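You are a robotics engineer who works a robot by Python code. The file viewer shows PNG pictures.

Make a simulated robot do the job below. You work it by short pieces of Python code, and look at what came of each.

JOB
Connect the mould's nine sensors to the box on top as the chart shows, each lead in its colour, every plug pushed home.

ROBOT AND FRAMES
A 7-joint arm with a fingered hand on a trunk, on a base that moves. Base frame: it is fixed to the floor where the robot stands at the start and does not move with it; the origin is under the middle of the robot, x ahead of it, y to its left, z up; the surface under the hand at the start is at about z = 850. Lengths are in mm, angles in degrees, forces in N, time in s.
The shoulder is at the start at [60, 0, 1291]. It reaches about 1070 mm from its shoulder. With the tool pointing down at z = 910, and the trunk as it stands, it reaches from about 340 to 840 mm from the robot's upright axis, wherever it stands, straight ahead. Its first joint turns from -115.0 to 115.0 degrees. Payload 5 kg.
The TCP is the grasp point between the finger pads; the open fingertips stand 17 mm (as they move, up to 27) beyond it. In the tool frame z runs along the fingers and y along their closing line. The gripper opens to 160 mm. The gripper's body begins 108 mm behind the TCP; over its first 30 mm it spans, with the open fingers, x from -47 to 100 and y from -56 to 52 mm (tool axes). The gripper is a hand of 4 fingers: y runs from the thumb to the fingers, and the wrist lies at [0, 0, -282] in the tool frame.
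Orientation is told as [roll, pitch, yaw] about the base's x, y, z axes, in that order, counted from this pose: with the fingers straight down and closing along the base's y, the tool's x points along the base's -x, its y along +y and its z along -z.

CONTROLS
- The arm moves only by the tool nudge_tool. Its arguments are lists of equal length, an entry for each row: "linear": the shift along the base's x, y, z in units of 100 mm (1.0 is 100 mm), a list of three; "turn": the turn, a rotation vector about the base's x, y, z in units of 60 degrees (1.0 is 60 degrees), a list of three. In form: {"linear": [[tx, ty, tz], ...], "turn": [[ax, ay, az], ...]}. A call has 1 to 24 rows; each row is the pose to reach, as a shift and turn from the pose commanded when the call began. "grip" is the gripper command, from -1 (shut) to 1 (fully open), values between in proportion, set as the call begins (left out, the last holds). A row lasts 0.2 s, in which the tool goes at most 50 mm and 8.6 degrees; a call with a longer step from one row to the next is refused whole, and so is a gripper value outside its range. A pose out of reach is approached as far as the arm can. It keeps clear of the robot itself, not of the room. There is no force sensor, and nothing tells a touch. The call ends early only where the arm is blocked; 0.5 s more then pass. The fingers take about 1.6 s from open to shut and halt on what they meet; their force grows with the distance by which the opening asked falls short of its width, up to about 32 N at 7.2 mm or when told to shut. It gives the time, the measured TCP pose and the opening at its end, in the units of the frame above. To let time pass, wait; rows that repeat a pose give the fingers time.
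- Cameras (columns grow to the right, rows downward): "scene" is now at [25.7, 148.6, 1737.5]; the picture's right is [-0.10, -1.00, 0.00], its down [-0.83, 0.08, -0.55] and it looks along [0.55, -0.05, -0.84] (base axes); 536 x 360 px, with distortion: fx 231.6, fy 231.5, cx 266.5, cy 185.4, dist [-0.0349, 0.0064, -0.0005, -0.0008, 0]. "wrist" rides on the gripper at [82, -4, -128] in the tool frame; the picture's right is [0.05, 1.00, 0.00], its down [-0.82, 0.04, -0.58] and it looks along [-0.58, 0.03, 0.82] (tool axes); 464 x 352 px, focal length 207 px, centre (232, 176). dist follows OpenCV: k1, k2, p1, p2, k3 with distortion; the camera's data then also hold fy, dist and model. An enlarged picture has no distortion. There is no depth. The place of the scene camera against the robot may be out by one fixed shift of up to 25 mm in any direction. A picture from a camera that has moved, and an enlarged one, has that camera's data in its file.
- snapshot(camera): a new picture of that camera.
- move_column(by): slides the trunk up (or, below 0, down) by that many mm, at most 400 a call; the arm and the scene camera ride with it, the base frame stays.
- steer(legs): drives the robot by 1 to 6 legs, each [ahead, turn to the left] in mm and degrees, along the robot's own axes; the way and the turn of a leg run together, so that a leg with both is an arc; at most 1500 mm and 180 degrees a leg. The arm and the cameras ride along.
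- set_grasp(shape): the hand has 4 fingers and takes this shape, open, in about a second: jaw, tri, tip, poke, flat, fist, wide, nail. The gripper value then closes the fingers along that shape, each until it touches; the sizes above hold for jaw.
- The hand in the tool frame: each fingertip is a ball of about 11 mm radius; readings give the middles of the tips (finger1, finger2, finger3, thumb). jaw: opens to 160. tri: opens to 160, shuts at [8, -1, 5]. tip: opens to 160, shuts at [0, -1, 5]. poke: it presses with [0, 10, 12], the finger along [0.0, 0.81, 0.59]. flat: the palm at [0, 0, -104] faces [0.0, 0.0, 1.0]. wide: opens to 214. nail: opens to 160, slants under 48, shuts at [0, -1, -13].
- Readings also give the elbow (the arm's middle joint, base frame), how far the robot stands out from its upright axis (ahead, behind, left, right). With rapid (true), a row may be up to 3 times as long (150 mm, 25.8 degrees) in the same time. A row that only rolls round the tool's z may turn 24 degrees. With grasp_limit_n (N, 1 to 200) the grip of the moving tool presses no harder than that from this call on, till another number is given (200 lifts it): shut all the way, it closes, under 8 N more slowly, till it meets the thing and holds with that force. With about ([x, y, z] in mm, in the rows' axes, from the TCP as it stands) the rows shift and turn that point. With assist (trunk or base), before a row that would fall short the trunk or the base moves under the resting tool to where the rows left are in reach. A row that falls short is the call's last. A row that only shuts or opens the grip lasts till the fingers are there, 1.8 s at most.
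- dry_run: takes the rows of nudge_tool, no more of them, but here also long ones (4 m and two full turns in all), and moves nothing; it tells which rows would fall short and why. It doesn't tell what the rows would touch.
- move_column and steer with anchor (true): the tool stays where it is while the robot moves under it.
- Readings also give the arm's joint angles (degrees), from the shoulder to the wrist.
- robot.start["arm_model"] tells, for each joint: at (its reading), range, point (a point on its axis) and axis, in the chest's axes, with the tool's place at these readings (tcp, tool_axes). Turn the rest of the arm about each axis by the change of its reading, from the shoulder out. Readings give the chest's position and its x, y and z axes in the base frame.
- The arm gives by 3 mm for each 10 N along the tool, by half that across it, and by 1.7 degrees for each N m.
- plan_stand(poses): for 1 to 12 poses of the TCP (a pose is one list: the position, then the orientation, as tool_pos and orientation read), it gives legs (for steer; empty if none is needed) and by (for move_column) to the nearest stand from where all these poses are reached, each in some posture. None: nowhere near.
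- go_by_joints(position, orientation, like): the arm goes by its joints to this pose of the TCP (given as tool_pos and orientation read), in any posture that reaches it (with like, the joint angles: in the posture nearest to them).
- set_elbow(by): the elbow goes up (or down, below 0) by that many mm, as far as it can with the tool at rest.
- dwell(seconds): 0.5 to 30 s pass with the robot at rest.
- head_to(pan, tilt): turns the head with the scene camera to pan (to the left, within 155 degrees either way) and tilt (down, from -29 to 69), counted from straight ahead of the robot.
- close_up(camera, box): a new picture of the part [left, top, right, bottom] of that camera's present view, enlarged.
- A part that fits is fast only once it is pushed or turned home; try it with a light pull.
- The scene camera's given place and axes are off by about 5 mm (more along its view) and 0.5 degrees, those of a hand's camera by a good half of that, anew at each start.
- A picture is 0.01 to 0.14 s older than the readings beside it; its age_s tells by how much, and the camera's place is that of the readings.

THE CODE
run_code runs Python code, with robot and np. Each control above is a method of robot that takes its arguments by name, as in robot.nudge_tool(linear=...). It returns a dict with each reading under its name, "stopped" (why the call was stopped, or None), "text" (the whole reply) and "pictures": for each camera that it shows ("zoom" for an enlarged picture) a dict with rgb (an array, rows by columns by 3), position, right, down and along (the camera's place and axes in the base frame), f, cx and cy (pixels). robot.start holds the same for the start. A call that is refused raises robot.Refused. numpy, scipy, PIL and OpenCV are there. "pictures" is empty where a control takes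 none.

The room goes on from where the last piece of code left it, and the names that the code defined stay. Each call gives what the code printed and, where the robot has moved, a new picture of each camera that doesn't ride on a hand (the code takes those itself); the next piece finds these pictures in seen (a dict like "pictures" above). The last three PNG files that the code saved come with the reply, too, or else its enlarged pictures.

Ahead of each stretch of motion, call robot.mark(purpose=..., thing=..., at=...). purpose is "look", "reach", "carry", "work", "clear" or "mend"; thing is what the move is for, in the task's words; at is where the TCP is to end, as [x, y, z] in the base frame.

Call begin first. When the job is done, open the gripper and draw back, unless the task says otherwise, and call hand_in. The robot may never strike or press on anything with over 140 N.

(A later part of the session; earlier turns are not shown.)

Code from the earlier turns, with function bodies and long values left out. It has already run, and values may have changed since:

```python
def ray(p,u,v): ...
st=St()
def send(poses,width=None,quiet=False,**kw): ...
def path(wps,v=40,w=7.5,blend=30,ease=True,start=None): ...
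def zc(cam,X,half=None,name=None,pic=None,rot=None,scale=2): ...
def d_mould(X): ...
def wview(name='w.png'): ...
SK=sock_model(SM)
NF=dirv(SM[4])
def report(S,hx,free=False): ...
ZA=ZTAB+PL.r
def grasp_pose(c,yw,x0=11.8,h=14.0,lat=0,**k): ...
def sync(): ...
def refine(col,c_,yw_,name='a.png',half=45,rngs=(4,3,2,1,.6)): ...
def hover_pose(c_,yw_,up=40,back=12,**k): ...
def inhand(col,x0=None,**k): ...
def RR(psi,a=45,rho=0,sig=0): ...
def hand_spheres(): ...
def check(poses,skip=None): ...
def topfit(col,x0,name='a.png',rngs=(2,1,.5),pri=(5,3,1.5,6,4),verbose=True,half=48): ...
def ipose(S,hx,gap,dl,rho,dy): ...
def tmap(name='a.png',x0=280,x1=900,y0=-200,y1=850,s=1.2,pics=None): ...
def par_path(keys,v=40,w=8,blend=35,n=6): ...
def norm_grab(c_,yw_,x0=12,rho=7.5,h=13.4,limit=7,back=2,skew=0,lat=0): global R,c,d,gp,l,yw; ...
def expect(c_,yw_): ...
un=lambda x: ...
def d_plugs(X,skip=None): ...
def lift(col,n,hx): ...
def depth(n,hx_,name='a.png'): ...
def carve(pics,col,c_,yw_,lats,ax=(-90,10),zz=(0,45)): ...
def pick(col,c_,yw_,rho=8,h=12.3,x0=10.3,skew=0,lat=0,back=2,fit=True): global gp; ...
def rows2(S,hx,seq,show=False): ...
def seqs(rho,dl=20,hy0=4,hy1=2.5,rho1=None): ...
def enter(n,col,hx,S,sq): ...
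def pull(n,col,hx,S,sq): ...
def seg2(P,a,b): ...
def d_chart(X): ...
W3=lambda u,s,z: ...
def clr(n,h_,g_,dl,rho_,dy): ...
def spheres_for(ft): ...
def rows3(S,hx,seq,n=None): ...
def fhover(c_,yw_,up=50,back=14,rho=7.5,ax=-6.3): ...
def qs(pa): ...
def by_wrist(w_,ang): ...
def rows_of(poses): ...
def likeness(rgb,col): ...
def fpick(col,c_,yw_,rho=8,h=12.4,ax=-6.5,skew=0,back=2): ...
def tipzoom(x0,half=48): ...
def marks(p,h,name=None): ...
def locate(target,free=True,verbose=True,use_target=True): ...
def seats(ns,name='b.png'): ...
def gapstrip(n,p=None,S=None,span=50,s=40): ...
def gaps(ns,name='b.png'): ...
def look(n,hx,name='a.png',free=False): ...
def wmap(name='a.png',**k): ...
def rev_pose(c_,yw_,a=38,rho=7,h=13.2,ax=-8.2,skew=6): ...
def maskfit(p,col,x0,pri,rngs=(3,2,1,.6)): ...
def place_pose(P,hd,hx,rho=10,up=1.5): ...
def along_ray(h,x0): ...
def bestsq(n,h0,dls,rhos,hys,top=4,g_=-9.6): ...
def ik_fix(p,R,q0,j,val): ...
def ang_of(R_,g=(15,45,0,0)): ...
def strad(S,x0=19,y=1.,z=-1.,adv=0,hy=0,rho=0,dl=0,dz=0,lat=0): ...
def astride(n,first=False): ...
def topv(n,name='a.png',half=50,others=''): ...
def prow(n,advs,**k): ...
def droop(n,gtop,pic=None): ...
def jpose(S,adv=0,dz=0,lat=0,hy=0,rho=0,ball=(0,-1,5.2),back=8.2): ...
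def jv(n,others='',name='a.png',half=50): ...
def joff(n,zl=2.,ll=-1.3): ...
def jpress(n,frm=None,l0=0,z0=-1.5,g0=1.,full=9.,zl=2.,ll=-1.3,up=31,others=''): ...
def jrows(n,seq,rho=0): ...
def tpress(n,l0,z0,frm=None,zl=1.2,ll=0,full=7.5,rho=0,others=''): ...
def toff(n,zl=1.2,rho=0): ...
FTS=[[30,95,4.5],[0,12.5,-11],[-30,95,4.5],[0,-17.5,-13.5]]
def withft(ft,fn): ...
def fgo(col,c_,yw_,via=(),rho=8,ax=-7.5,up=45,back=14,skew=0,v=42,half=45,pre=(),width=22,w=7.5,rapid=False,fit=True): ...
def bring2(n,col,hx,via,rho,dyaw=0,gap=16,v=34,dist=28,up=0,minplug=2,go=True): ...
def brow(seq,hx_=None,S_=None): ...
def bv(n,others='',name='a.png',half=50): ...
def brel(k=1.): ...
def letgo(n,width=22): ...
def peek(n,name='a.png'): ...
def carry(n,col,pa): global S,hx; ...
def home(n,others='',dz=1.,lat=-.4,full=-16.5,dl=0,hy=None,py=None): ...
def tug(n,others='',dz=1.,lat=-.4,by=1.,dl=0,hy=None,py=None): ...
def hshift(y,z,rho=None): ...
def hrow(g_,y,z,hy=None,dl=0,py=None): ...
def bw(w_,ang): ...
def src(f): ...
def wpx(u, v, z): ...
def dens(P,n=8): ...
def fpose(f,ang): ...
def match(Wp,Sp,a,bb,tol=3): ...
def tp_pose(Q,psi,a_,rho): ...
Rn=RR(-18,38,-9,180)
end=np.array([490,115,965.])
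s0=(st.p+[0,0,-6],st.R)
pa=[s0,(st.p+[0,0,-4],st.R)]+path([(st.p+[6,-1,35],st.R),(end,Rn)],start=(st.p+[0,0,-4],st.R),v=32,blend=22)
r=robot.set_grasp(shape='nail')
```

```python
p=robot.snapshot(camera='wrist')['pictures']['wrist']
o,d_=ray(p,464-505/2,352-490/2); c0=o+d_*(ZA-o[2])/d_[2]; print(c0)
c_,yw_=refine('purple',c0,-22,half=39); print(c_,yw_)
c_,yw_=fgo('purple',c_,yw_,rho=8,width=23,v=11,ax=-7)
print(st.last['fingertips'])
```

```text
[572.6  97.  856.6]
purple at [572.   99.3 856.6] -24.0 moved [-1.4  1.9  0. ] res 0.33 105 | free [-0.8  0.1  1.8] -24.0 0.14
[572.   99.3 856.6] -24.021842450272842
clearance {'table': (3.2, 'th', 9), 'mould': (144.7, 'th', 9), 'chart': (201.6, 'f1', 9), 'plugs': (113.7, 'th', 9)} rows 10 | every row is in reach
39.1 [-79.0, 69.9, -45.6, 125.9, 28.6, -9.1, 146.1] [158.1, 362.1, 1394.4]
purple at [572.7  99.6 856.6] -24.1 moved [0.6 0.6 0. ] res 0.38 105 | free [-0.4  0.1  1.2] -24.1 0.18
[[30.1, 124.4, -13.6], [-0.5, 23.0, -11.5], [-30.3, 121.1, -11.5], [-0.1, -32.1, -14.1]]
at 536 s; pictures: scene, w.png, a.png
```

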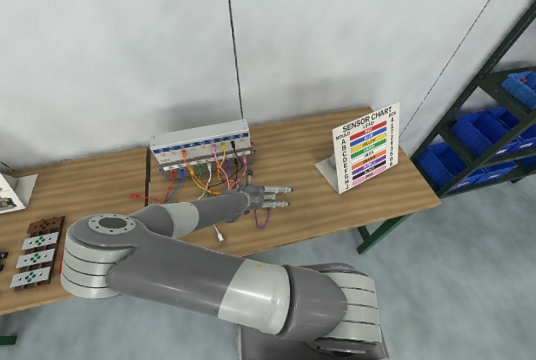

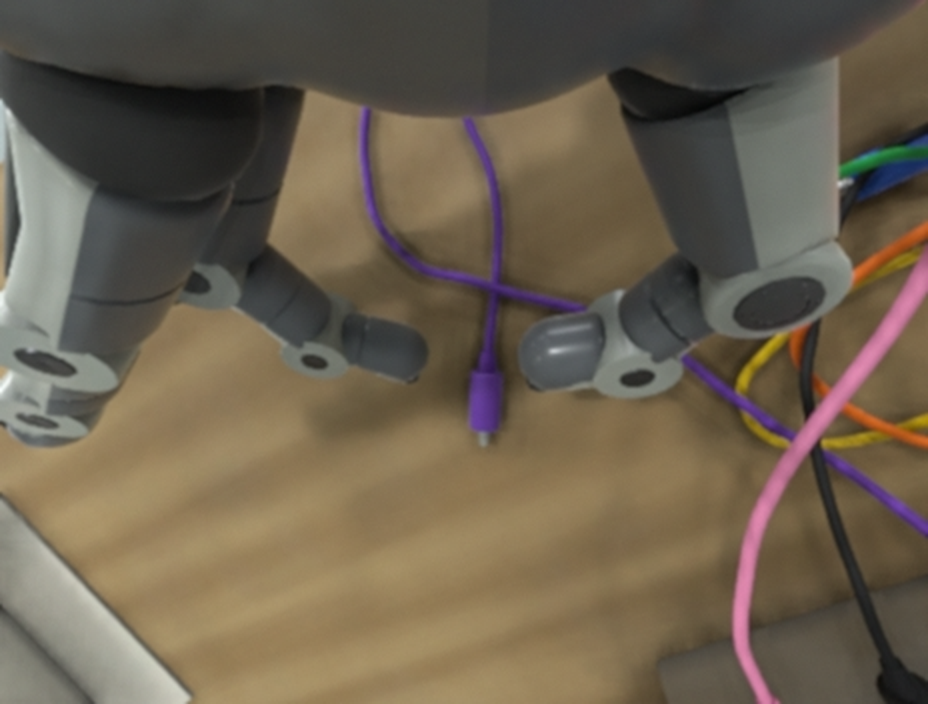

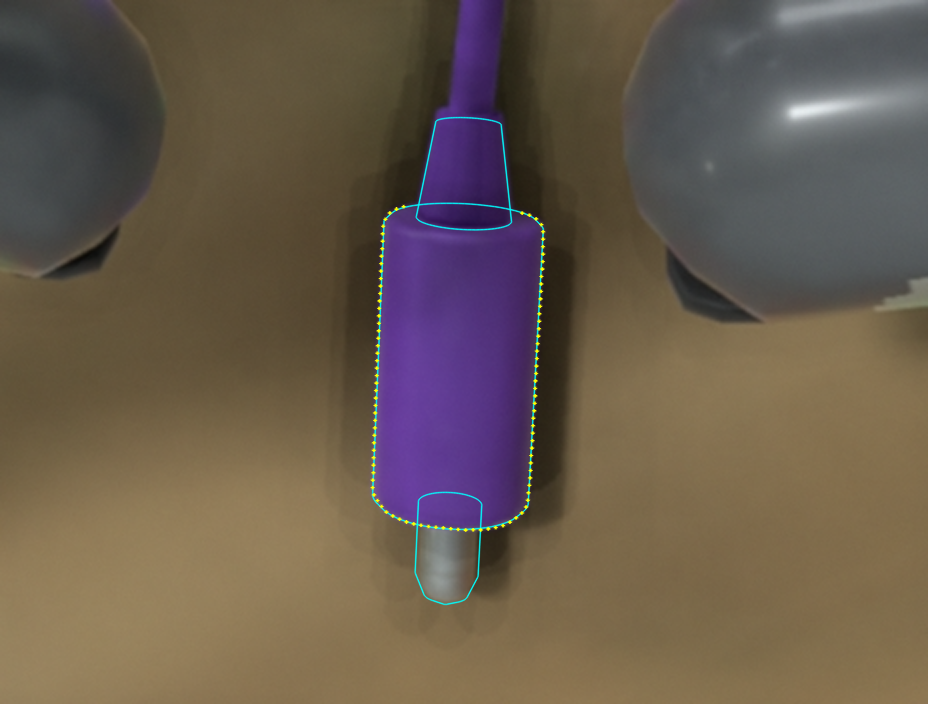

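```python
hx=fpick('purple',c_,yw_,rho=8,h=12.4,ax=-7); print(hx,st.last['width'],st.last['fingertips'])
```

```text
clearance {'table': (0.2, 'f3', 4), 'mould': (140.1, 'th', 4), 'chart': (201.8, 'f1', 3), 'plugs': (111.1, 'th', 1)} rows 5 | every row is in reach
off [-0.7  0.8  2.3] rot [0.01, -0.08, 0.15]
tips [[0.2, -120.8, 58.6], [-18.9, -23.3, 21.2], [-41.9, -127.8, 16.9], [-20.6, 23.1, 16.4]]
off [-0.2 -0.4  2.9] rot [-0.77, 0.07, 0.04]
tips [[9.9, -104.8, 47.8], [-18.4, -13.6, 19.7], [-35.7, -120.4, 11.0], [-19.0, 15.2, 15.5]]
w 6.4
expected [ 9.8  3.9 -0.7 -0.   0.1]
top fit [9.74, 2.58, 0.31, -3.38, -1.79, 0.46] sd [0.37, 0.03, 1.03, 0.19, 1.07, 0.34] res 0.14 119
[ 9.7  2.6  0.3 -3.4 -1.8] 6.4 [[29.8, 105.7, -2.2], [0.0, 11.3, -12.2], [-29.9, 115.5, -6.9], [-0.3, -17.8, -12.8]]
at 539 s; pictures: scene, b.png, a.png
```

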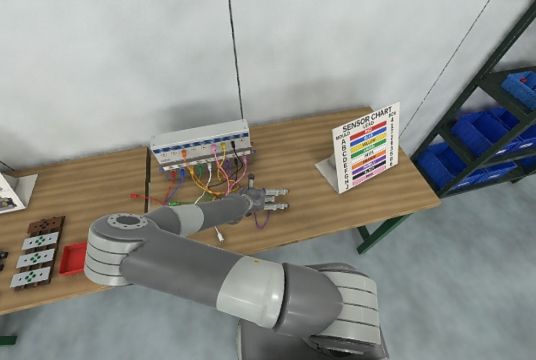

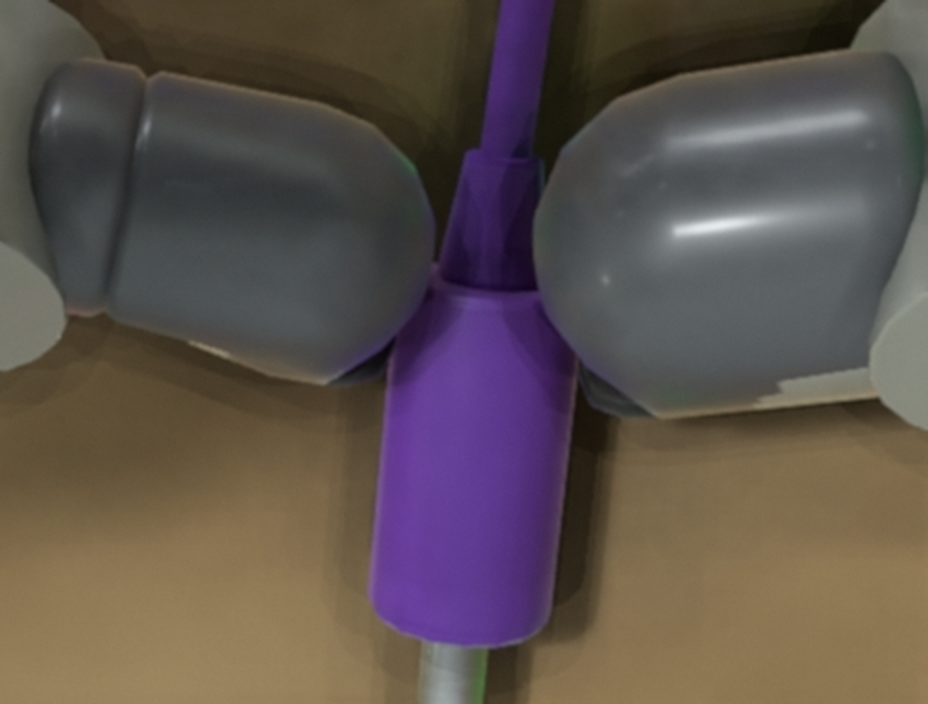

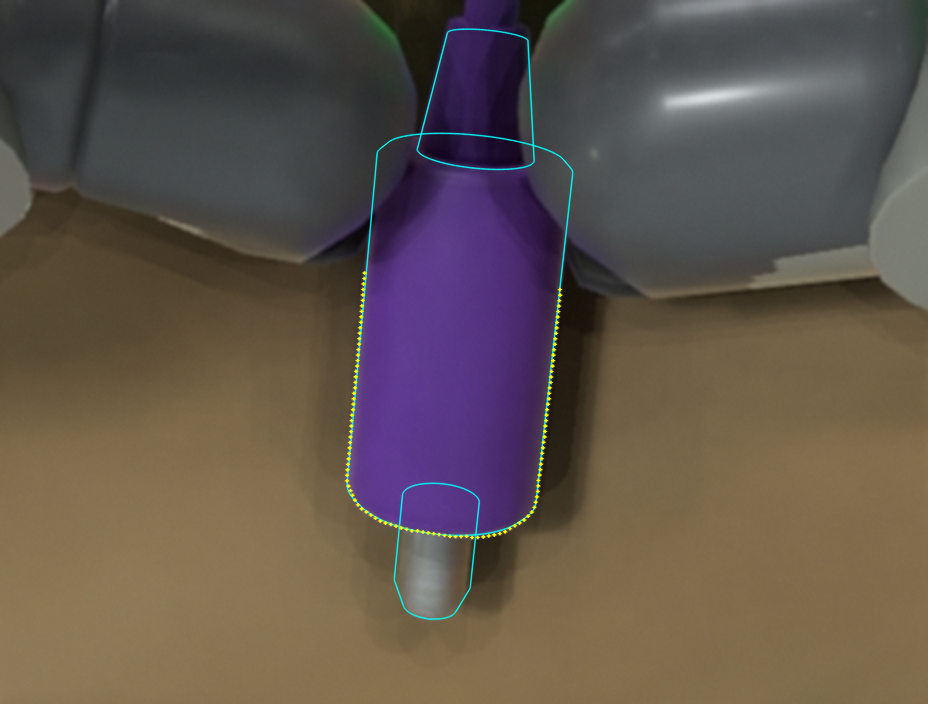

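```python
hx[2]=-.9; hx[4]=-.4
hx=lift('purple','5',hx); print(hx); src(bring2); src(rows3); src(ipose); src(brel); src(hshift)
for rho_ in (18,22,26):
    for hy in (0,5,8):
        print(rho_,hy,[withft(FTS,lambda:clr('5',hx,g_,dl_,rho_,hy)) for g_,dl_ in ((-10,0),)])
```

```text
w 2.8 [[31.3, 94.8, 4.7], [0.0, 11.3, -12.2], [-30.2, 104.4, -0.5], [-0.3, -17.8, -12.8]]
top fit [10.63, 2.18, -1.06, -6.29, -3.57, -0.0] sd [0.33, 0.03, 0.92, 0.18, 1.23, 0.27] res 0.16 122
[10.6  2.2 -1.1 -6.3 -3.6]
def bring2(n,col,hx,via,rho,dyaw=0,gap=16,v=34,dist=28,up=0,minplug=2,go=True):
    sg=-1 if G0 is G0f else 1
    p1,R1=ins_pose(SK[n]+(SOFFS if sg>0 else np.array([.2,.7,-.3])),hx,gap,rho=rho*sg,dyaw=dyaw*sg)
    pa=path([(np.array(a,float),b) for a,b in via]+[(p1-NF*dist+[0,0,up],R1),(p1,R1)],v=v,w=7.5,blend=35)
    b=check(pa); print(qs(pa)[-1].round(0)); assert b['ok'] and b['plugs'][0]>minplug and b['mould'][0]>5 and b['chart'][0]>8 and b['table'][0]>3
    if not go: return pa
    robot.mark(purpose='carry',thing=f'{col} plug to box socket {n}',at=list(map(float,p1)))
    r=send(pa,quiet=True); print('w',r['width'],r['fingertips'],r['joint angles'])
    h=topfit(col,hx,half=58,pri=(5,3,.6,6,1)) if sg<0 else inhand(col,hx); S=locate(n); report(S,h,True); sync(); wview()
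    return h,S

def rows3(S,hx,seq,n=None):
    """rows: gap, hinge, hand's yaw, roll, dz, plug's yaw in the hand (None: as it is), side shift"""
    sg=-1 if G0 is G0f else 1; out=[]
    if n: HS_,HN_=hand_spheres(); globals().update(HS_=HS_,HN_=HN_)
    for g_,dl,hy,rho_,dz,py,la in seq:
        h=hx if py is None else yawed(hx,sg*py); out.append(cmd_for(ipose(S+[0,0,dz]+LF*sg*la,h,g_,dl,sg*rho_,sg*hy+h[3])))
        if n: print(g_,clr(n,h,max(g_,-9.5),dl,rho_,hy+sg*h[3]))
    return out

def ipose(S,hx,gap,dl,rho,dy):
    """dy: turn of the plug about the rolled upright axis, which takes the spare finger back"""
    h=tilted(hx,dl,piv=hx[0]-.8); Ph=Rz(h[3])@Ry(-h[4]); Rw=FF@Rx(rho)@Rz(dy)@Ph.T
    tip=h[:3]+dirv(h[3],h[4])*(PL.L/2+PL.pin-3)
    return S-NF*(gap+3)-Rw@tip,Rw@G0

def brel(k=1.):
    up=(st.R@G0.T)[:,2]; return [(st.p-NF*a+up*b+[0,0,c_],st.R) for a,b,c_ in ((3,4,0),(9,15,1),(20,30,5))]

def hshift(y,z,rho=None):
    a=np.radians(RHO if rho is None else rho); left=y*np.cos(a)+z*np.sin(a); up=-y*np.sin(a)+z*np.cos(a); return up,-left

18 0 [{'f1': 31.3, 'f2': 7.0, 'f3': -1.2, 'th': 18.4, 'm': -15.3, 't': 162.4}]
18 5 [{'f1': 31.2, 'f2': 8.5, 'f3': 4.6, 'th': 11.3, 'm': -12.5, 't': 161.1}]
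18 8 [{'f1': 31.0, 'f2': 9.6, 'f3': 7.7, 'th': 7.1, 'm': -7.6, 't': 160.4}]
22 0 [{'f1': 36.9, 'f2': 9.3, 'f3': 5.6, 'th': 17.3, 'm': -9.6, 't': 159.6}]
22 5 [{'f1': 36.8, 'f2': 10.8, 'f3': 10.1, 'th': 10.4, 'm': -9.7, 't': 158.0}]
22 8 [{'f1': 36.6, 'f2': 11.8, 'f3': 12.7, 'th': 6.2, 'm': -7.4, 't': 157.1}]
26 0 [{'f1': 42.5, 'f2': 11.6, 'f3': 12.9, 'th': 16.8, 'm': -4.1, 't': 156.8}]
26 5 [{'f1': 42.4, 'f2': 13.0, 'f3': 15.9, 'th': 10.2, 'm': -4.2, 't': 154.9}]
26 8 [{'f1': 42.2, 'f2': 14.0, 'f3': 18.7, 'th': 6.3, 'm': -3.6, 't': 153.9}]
at 540 s; pictures: scene, a.png
```

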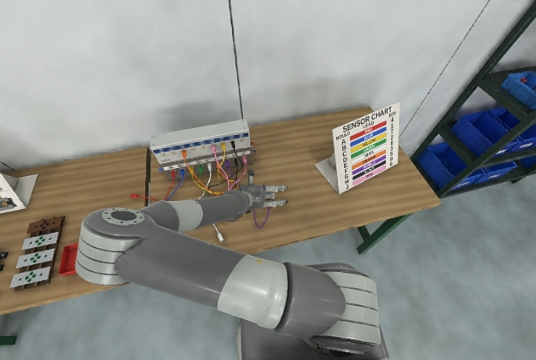

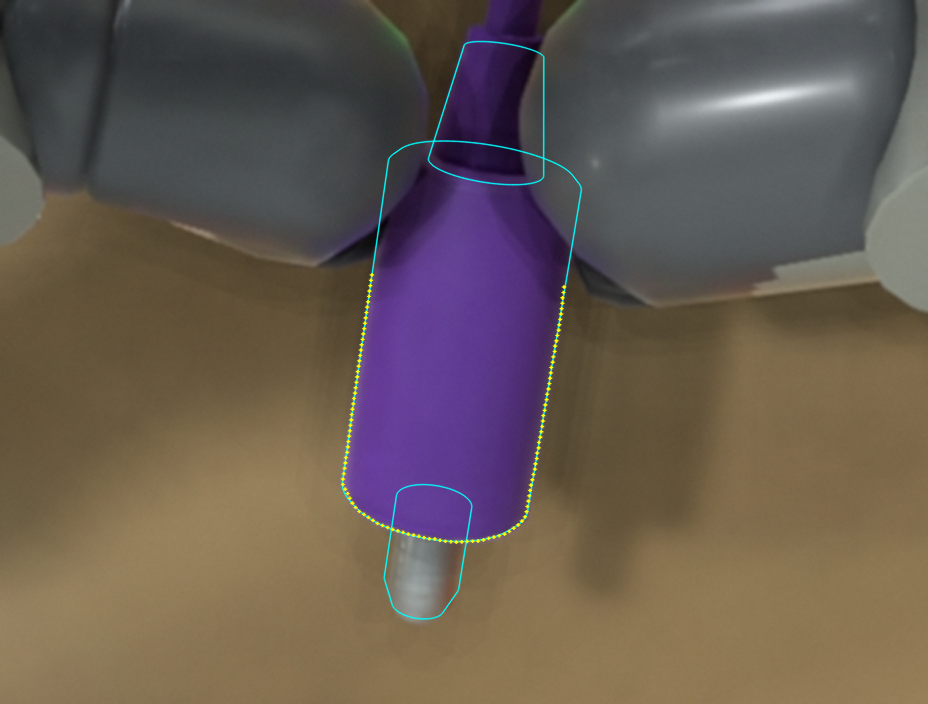

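```python
hx[2]=-.9; hx[4]=-1.5
keep=st.last; HS_,HN_=withft(FTS,hand_spheres)
for dl_ in (0,8):
  for rho_ in (26,30,33,36):
    print(dl_,rho_,[list(clr('5',hx,-10,dl_,rho_,dy).values()) for dy in (0,3,6)])
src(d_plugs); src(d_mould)
```

```text
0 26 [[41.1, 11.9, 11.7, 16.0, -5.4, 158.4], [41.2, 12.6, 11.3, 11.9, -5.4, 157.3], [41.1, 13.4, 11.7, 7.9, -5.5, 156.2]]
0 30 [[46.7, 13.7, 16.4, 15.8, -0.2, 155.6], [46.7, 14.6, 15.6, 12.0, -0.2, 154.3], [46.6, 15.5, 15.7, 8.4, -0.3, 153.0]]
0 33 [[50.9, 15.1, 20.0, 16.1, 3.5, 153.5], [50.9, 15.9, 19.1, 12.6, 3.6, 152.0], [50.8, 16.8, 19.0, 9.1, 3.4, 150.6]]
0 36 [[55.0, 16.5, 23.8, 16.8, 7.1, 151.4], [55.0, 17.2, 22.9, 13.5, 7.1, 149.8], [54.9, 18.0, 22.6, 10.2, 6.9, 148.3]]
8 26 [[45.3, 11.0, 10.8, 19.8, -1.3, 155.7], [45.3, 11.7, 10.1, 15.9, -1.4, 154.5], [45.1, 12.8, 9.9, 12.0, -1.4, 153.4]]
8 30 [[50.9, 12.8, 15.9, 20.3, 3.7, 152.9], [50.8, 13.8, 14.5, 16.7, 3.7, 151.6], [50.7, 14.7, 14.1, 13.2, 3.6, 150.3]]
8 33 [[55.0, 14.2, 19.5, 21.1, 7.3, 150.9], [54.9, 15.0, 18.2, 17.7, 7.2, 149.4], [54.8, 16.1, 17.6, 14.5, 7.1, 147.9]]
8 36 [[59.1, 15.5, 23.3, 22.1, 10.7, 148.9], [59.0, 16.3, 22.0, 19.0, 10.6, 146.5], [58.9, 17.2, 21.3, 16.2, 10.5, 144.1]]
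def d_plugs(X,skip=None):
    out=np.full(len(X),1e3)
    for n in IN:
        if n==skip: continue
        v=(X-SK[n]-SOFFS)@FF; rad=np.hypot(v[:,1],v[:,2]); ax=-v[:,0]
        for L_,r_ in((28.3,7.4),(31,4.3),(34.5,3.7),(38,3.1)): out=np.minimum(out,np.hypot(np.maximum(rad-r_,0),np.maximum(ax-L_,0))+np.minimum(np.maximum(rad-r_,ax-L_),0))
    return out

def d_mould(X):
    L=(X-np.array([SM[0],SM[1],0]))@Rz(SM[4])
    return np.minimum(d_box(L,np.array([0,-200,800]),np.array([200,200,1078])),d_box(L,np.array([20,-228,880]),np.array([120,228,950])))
at 540 s; pictures: none, as the robot has not moved
```

```python
RHO=32
via=[([548,112,1000],RR(-18,45,-12,180)),([545,215,1088],RR(0,45,-24,180)),([572,300,1078],RR(13,45,-32,180))]
pa=bring2('5','purple',hx,via,RHO,dyaw=0,dist=26,up=14,go=False); print(qs(pa).round(0)[::3])
robot.mark(purpose='carry',thing='purple plug to box socket 5',at=list(map(float,pa[-1][0])))
r=send(pa,quiet=True); print('w',r['width'],r['fingertips'],r['joint angles'])
h2=topfit('purple',hx,half=58,pri=(5,3,.25,6,.5)); S=locate('5'); report(S,h2,True); sync(); wview()
```

```text
clearance {'table': (23.6, 'f3', 0), 'mould': (8.3, 'f1', 14), 'chart': (214.5, 'f1', 1), 'plugs': (27.0, 'f2', 14)} rows 15 | every row is in reach
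[-87.  66. -57. 105.   4.   9. 116.]
[[ -77.   71.  -45.  124.   29.  -10.  144.]
 [ -85.   60.  -54.  131.   22.   -5.  136.]
 [ -98.   57.  -64.  130.   14.    5.  127.]
 [-103.   59.  -66.  124.    6.   10.  121.]
 [ -94.   64.  -60.  112.    4.    9.  117.]]
w 2.5 [[31.3, 94.8, 4.7], [0.0, 11.3, -12.2], [-30.2, 94.6, 3.8], [-0.3, -17.8, -12.8]] [-87.2, 66.5, -57.1, 104.6, 2.0, 9.6, 117.4]
top fit [10.76, 2.29, -0.96, -6.8, -1.53, -0.3] sd [0.13, 0.03, 0.35, 0.24, 0.64, 0.14] res 0.18 118
socket 5 shift [0.0, -1.09, -0.73, 0.01, -0.08, 0.04] sd [0.04, 0.04, 0.05] {'B': (30, [-1.2, -0.6]), 'C': (28, [-1.1, -0.5]), '3': (37, [-1.1, -0.8]), 'D': (22, [-1.0, -0.4]), '4': (48, [-1.1, -0.7]), 'E': (20, [-0.9, -0.4]), '5': (48, [-1.1, -0.7]), 'F': (9, [-0.8, -0.2]), '6': (48, [-1.1, -0.7]), '7': (51, [-1.0, -0.7]), '8': (39, [-1.0, -0.6]), '9': (16, [-0.4, -0.3])}
tip-socket (in,left,up) [-15.1   2.1   1.3] yaw -0.5 pitch 0.3 give [0.5 0.6 0.9] [-0.17, -0.0, -0.08] w 2.5
at 544 s; pictures: scene, a.png, w.png
```

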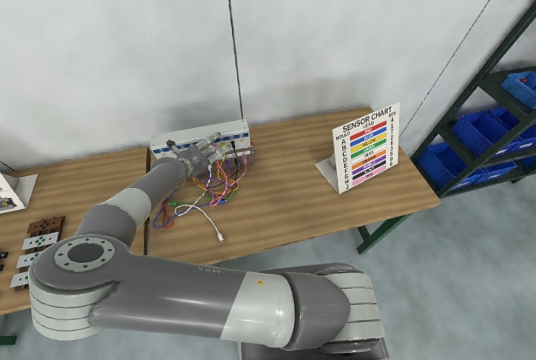

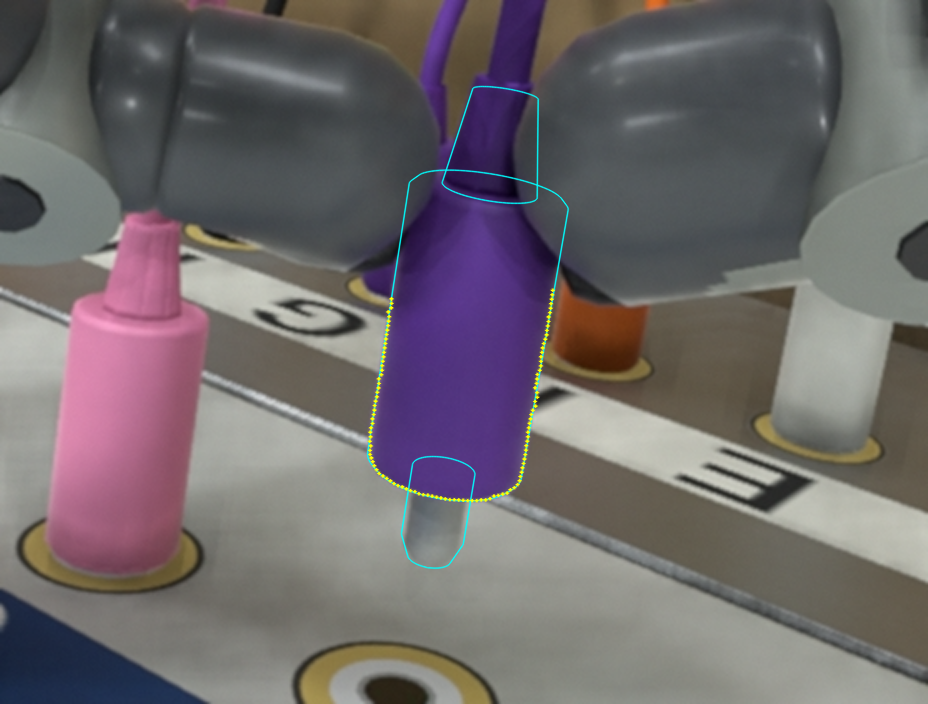

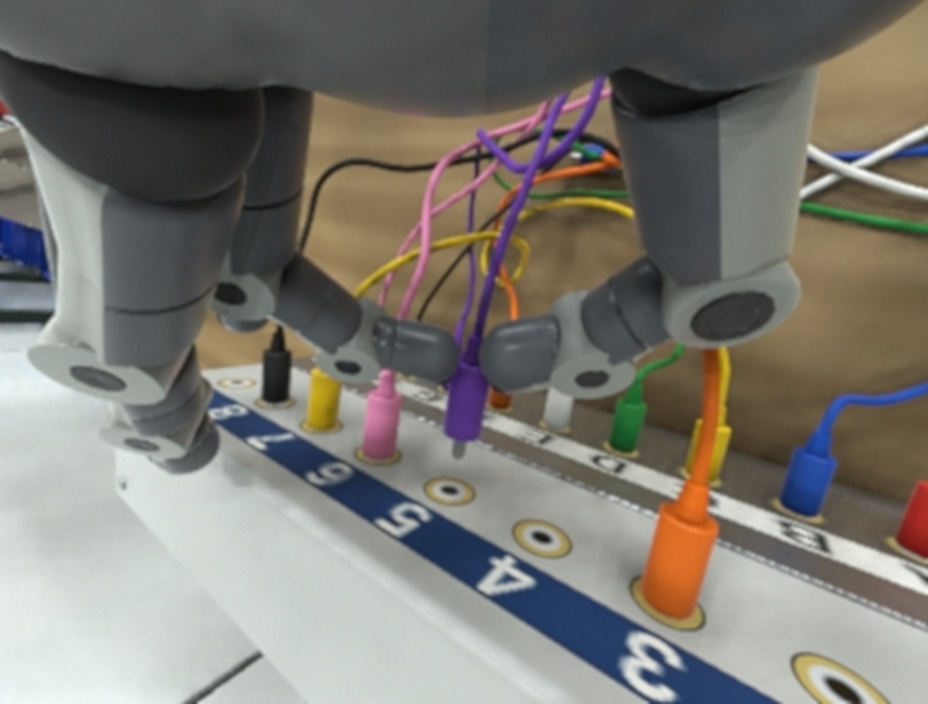

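```python
hx=h2.copy(); hx[2]=-.9; hx[4]=-1.0; HY=hx[3]
robot.mark(purpose='work',thing='push purple plug into box socket 5',at=list(map(float,SK['5']-NF*24)))
send(brow([(8,0,HY,RHO,0,None,0),(2.5,0,HY,RHO,0,None,0),(0,0,HY,RHO,0,None,0),(-3.2,0,HY,RHO,0,None,0)]),quiet=True); peek('5'); wview()
```

```text
tip-socket [ 1.2 -0.4 -0.6] give [-1.6 -0.4  0.9] w 1.1
at 545 s; pictures: scene, a.png, w.png
```

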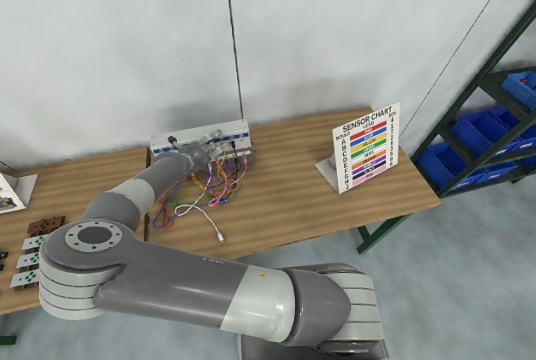

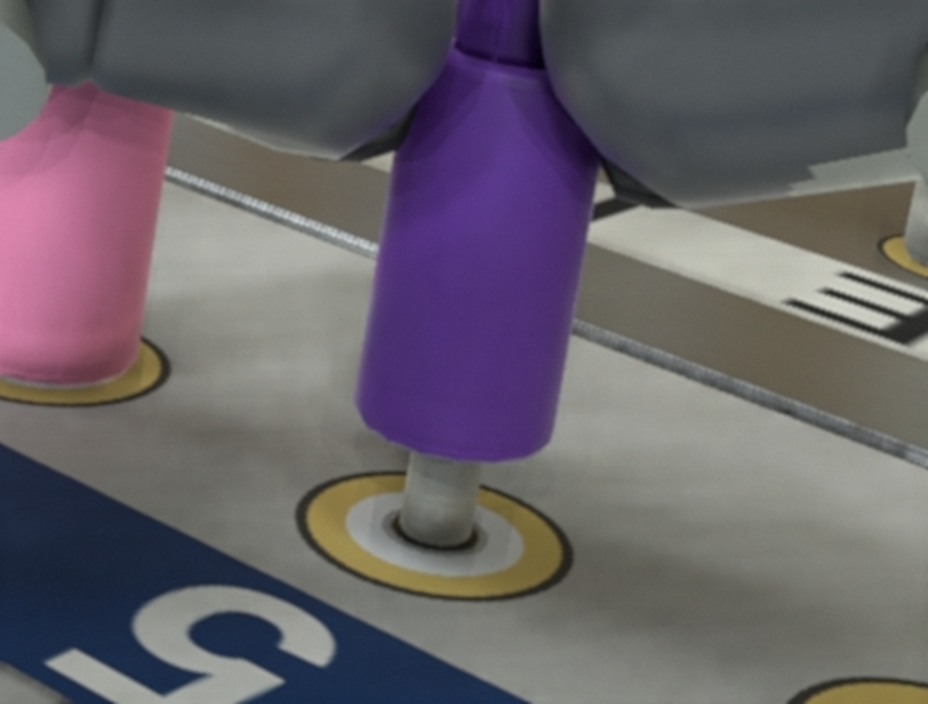

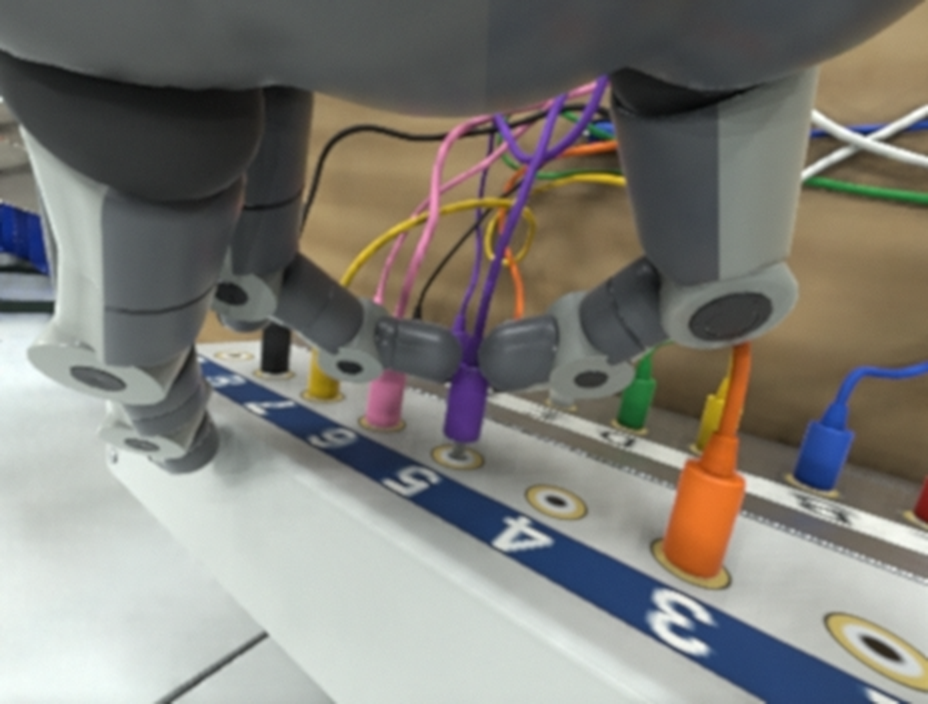

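```python
home('5','367',dz=.6,lat=-.4)
```

```text
nails from socket [-24.3   0.6   0.3] depth 9.5 give [-7.9  0.8 -0.3] w 1.8
gaps (mm, view from the axis) {'5': (0.47, 68), '3': (0.5, 65), '6': (0.52, 71), '7': (0.37, 73)}
stop at -8.6
at 546 s; pictures: scene, b.png, a.png
```

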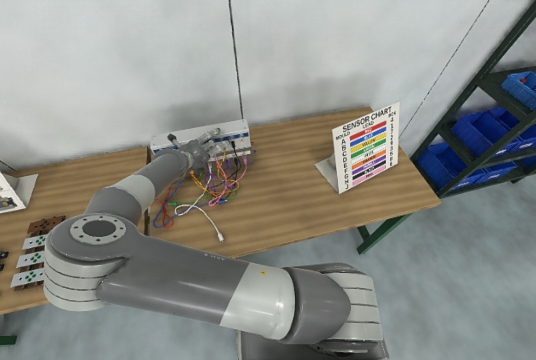

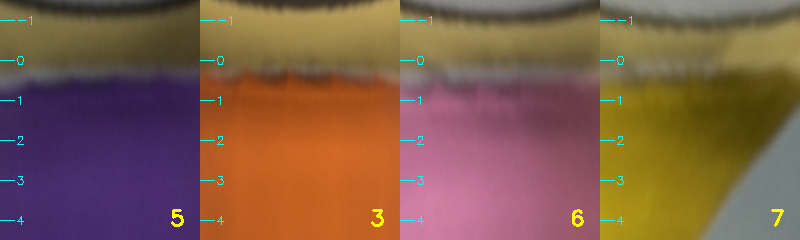

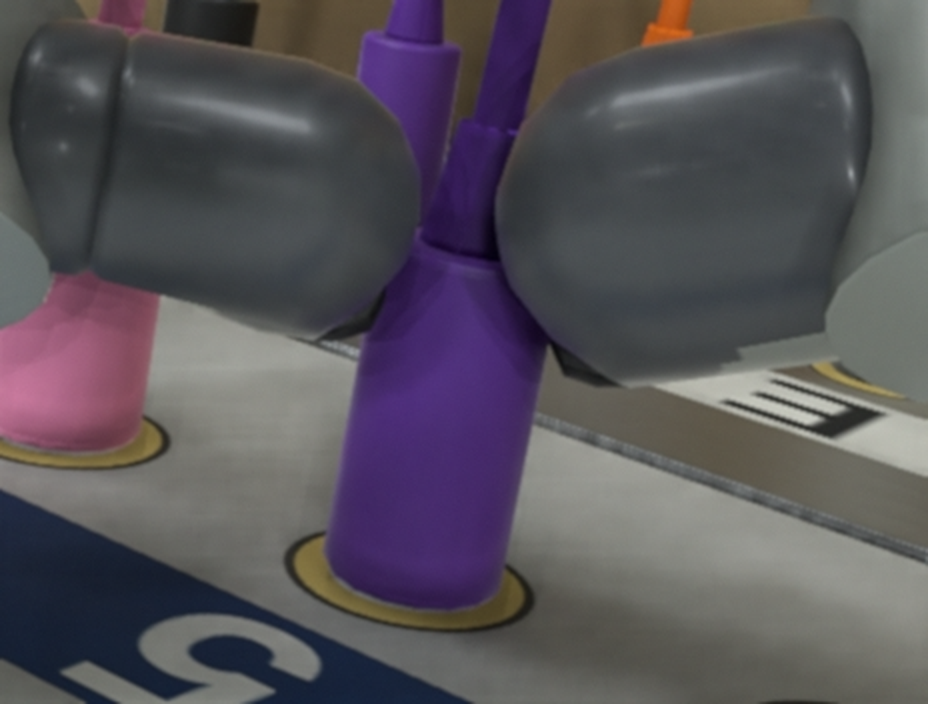

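```python
tug('5','36',dz=.6,lat=-.4)
```

```text
nails from socket [-24.6   0.2   0.5] depth 9.2 give [1.2 1.2 1.3] w 1.3
gaps (mm, view from the axis) {'5': (0.6, 67), '3': (0.52, 64), '6': (0.55, 70)}
at 547 s; pictures: scene, b.png
```

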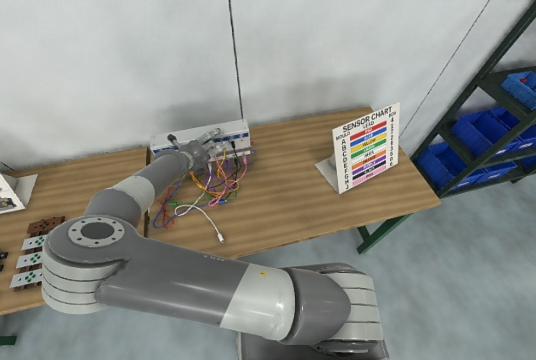

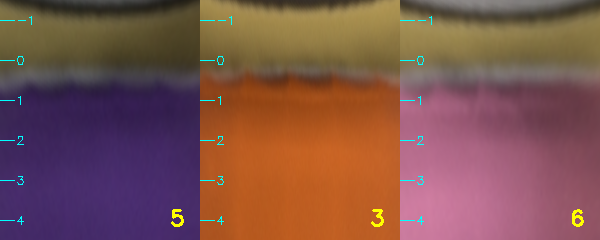

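```python
r=letgo('5',width=20); sync(); locate('5',verbose=False); gaps('35678'); wview(); tmap('c.png',280,860,-220,760,1.1)
```

```text
gaps (mm, view from the axis) {'3': (0.67, 62), '5': (0.7, 65), '6': (0.6, 68), '7': (0.42, 70), '8': (1.55, 72)}
at 549 s; pictures: scene, b.png, w.png, c.png
```

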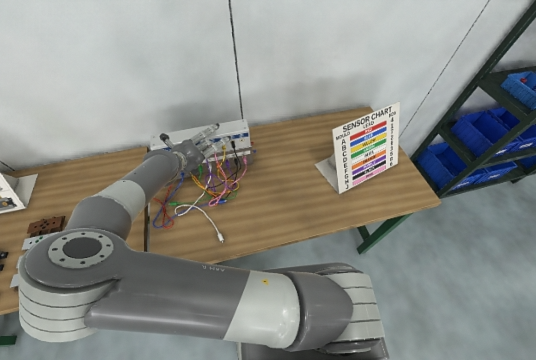

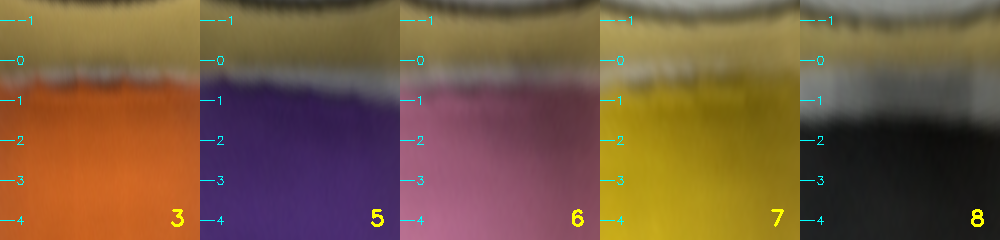

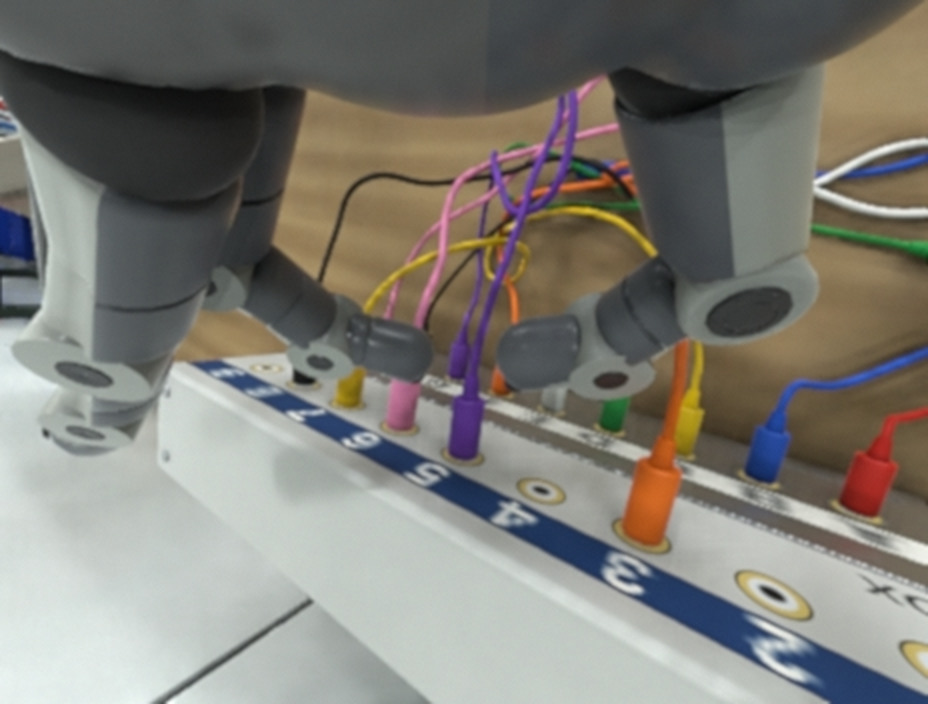

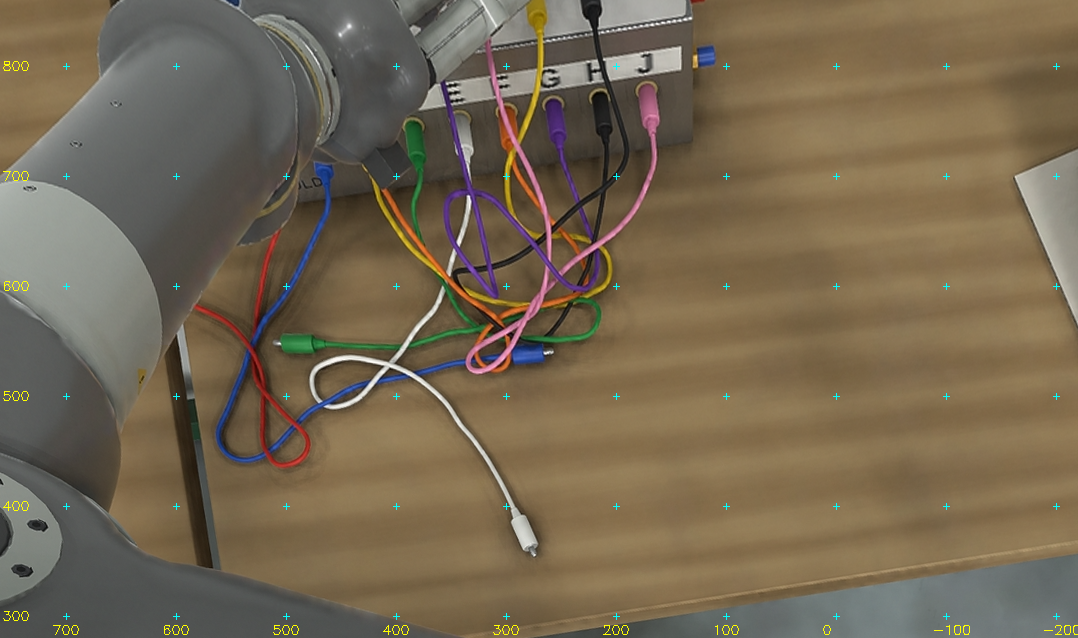

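```python
zc('scene',[505,420,852],half=22,name='a.png'); zc('scene',[500,520,852],half=24,name='b.png'); zc('scene',[560,290,900],half=32,name='c.png')
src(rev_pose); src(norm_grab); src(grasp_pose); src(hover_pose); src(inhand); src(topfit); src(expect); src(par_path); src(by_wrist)
```

```text
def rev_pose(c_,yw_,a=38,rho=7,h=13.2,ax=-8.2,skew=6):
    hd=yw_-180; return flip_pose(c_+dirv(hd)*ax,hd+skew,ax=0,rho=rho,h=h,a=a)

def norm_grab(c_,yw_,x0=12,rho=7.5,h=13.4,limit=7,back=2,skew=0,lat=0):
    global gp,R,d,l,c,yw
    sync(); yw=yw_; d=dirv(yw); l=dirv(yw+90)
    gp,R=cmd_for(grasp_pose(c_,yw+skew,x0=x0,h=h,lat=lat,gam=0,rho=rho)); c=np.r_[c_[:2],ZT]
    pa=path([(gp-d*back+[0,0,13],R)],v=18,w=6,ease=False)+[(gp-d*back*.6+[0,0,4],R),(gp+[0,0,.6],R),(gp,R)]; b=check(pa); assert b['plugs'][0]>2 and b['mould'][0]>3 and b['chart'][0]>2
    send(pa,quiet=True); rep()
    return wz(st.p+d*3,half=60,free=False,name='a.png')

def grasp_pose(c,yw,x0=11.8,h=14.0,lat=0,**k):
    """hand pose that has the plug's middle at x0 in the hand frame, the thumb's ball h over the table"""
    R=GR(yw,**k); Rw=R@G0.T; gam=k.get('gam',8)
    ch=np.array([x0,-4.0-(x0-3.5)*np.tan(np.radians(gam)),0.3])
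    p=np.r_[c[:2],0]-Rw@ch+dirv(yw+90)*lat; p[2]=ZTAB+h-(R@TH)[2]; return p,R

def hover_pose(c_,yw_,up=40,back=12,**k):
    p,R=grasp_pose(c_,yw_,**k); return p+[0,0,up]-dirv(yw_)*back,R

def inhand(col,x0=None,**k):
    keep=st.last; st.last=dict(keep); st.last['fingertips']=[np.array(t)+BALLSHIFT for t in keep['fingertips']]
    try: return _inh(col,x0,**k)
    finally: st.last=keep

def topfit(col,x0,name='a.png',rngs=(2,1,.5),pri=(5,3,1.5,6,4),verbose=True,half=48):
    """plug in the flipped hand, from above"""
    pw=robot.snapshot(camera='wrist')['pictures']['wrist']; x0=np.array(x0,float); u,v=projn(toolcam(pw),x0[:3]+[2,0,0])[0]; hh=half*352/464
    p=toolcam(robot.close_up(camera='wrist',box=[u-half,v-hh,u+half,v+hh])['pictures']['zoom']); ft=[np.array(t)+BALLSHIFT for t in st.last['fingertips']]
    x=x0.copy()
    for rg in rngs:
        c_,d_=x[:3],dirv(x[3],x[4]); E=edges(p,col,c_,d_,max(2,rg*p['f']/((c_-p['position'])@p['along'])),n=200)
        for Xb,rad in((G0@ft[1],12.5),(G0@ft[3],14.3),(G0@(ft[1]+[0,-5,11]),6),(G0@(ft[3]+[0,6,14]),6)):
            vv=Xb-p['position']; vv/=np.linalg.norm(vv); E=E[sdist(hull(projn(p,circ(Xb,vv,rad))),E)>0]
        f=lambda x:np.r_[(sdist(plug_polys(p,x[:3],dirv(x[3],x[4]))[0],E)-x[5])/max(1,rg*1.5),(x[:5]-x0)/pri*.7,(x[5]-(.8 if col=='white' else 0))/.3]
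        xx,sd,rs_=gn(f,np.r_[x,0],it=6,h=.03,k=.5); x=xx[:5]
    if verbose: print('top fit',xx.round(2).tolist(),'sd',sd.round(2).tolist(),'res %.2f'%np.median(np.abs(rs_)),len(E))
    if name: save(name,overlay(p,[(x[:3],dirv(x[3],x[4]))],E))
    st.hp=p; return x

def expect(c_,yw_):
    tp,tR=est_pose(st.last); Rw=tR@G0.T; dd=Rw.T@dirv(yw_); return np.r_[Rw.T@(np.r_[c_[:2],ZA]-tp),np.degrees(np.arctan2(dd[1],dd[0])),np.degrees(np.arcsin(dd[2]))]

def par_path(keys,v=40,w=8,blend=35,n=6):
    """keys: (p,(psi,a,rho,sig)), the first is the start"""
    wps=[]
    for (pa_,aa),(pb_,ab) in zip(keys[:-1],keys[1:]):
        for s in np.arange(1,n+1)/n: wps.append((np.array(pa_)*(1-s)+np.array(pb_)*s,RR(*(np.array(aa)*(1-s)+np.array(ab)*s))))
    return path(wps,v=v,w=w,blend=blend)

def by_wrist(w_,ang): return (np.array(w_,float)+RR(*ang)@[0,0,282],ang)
at 549 s; pictures: a.png, b.png, c.png
```

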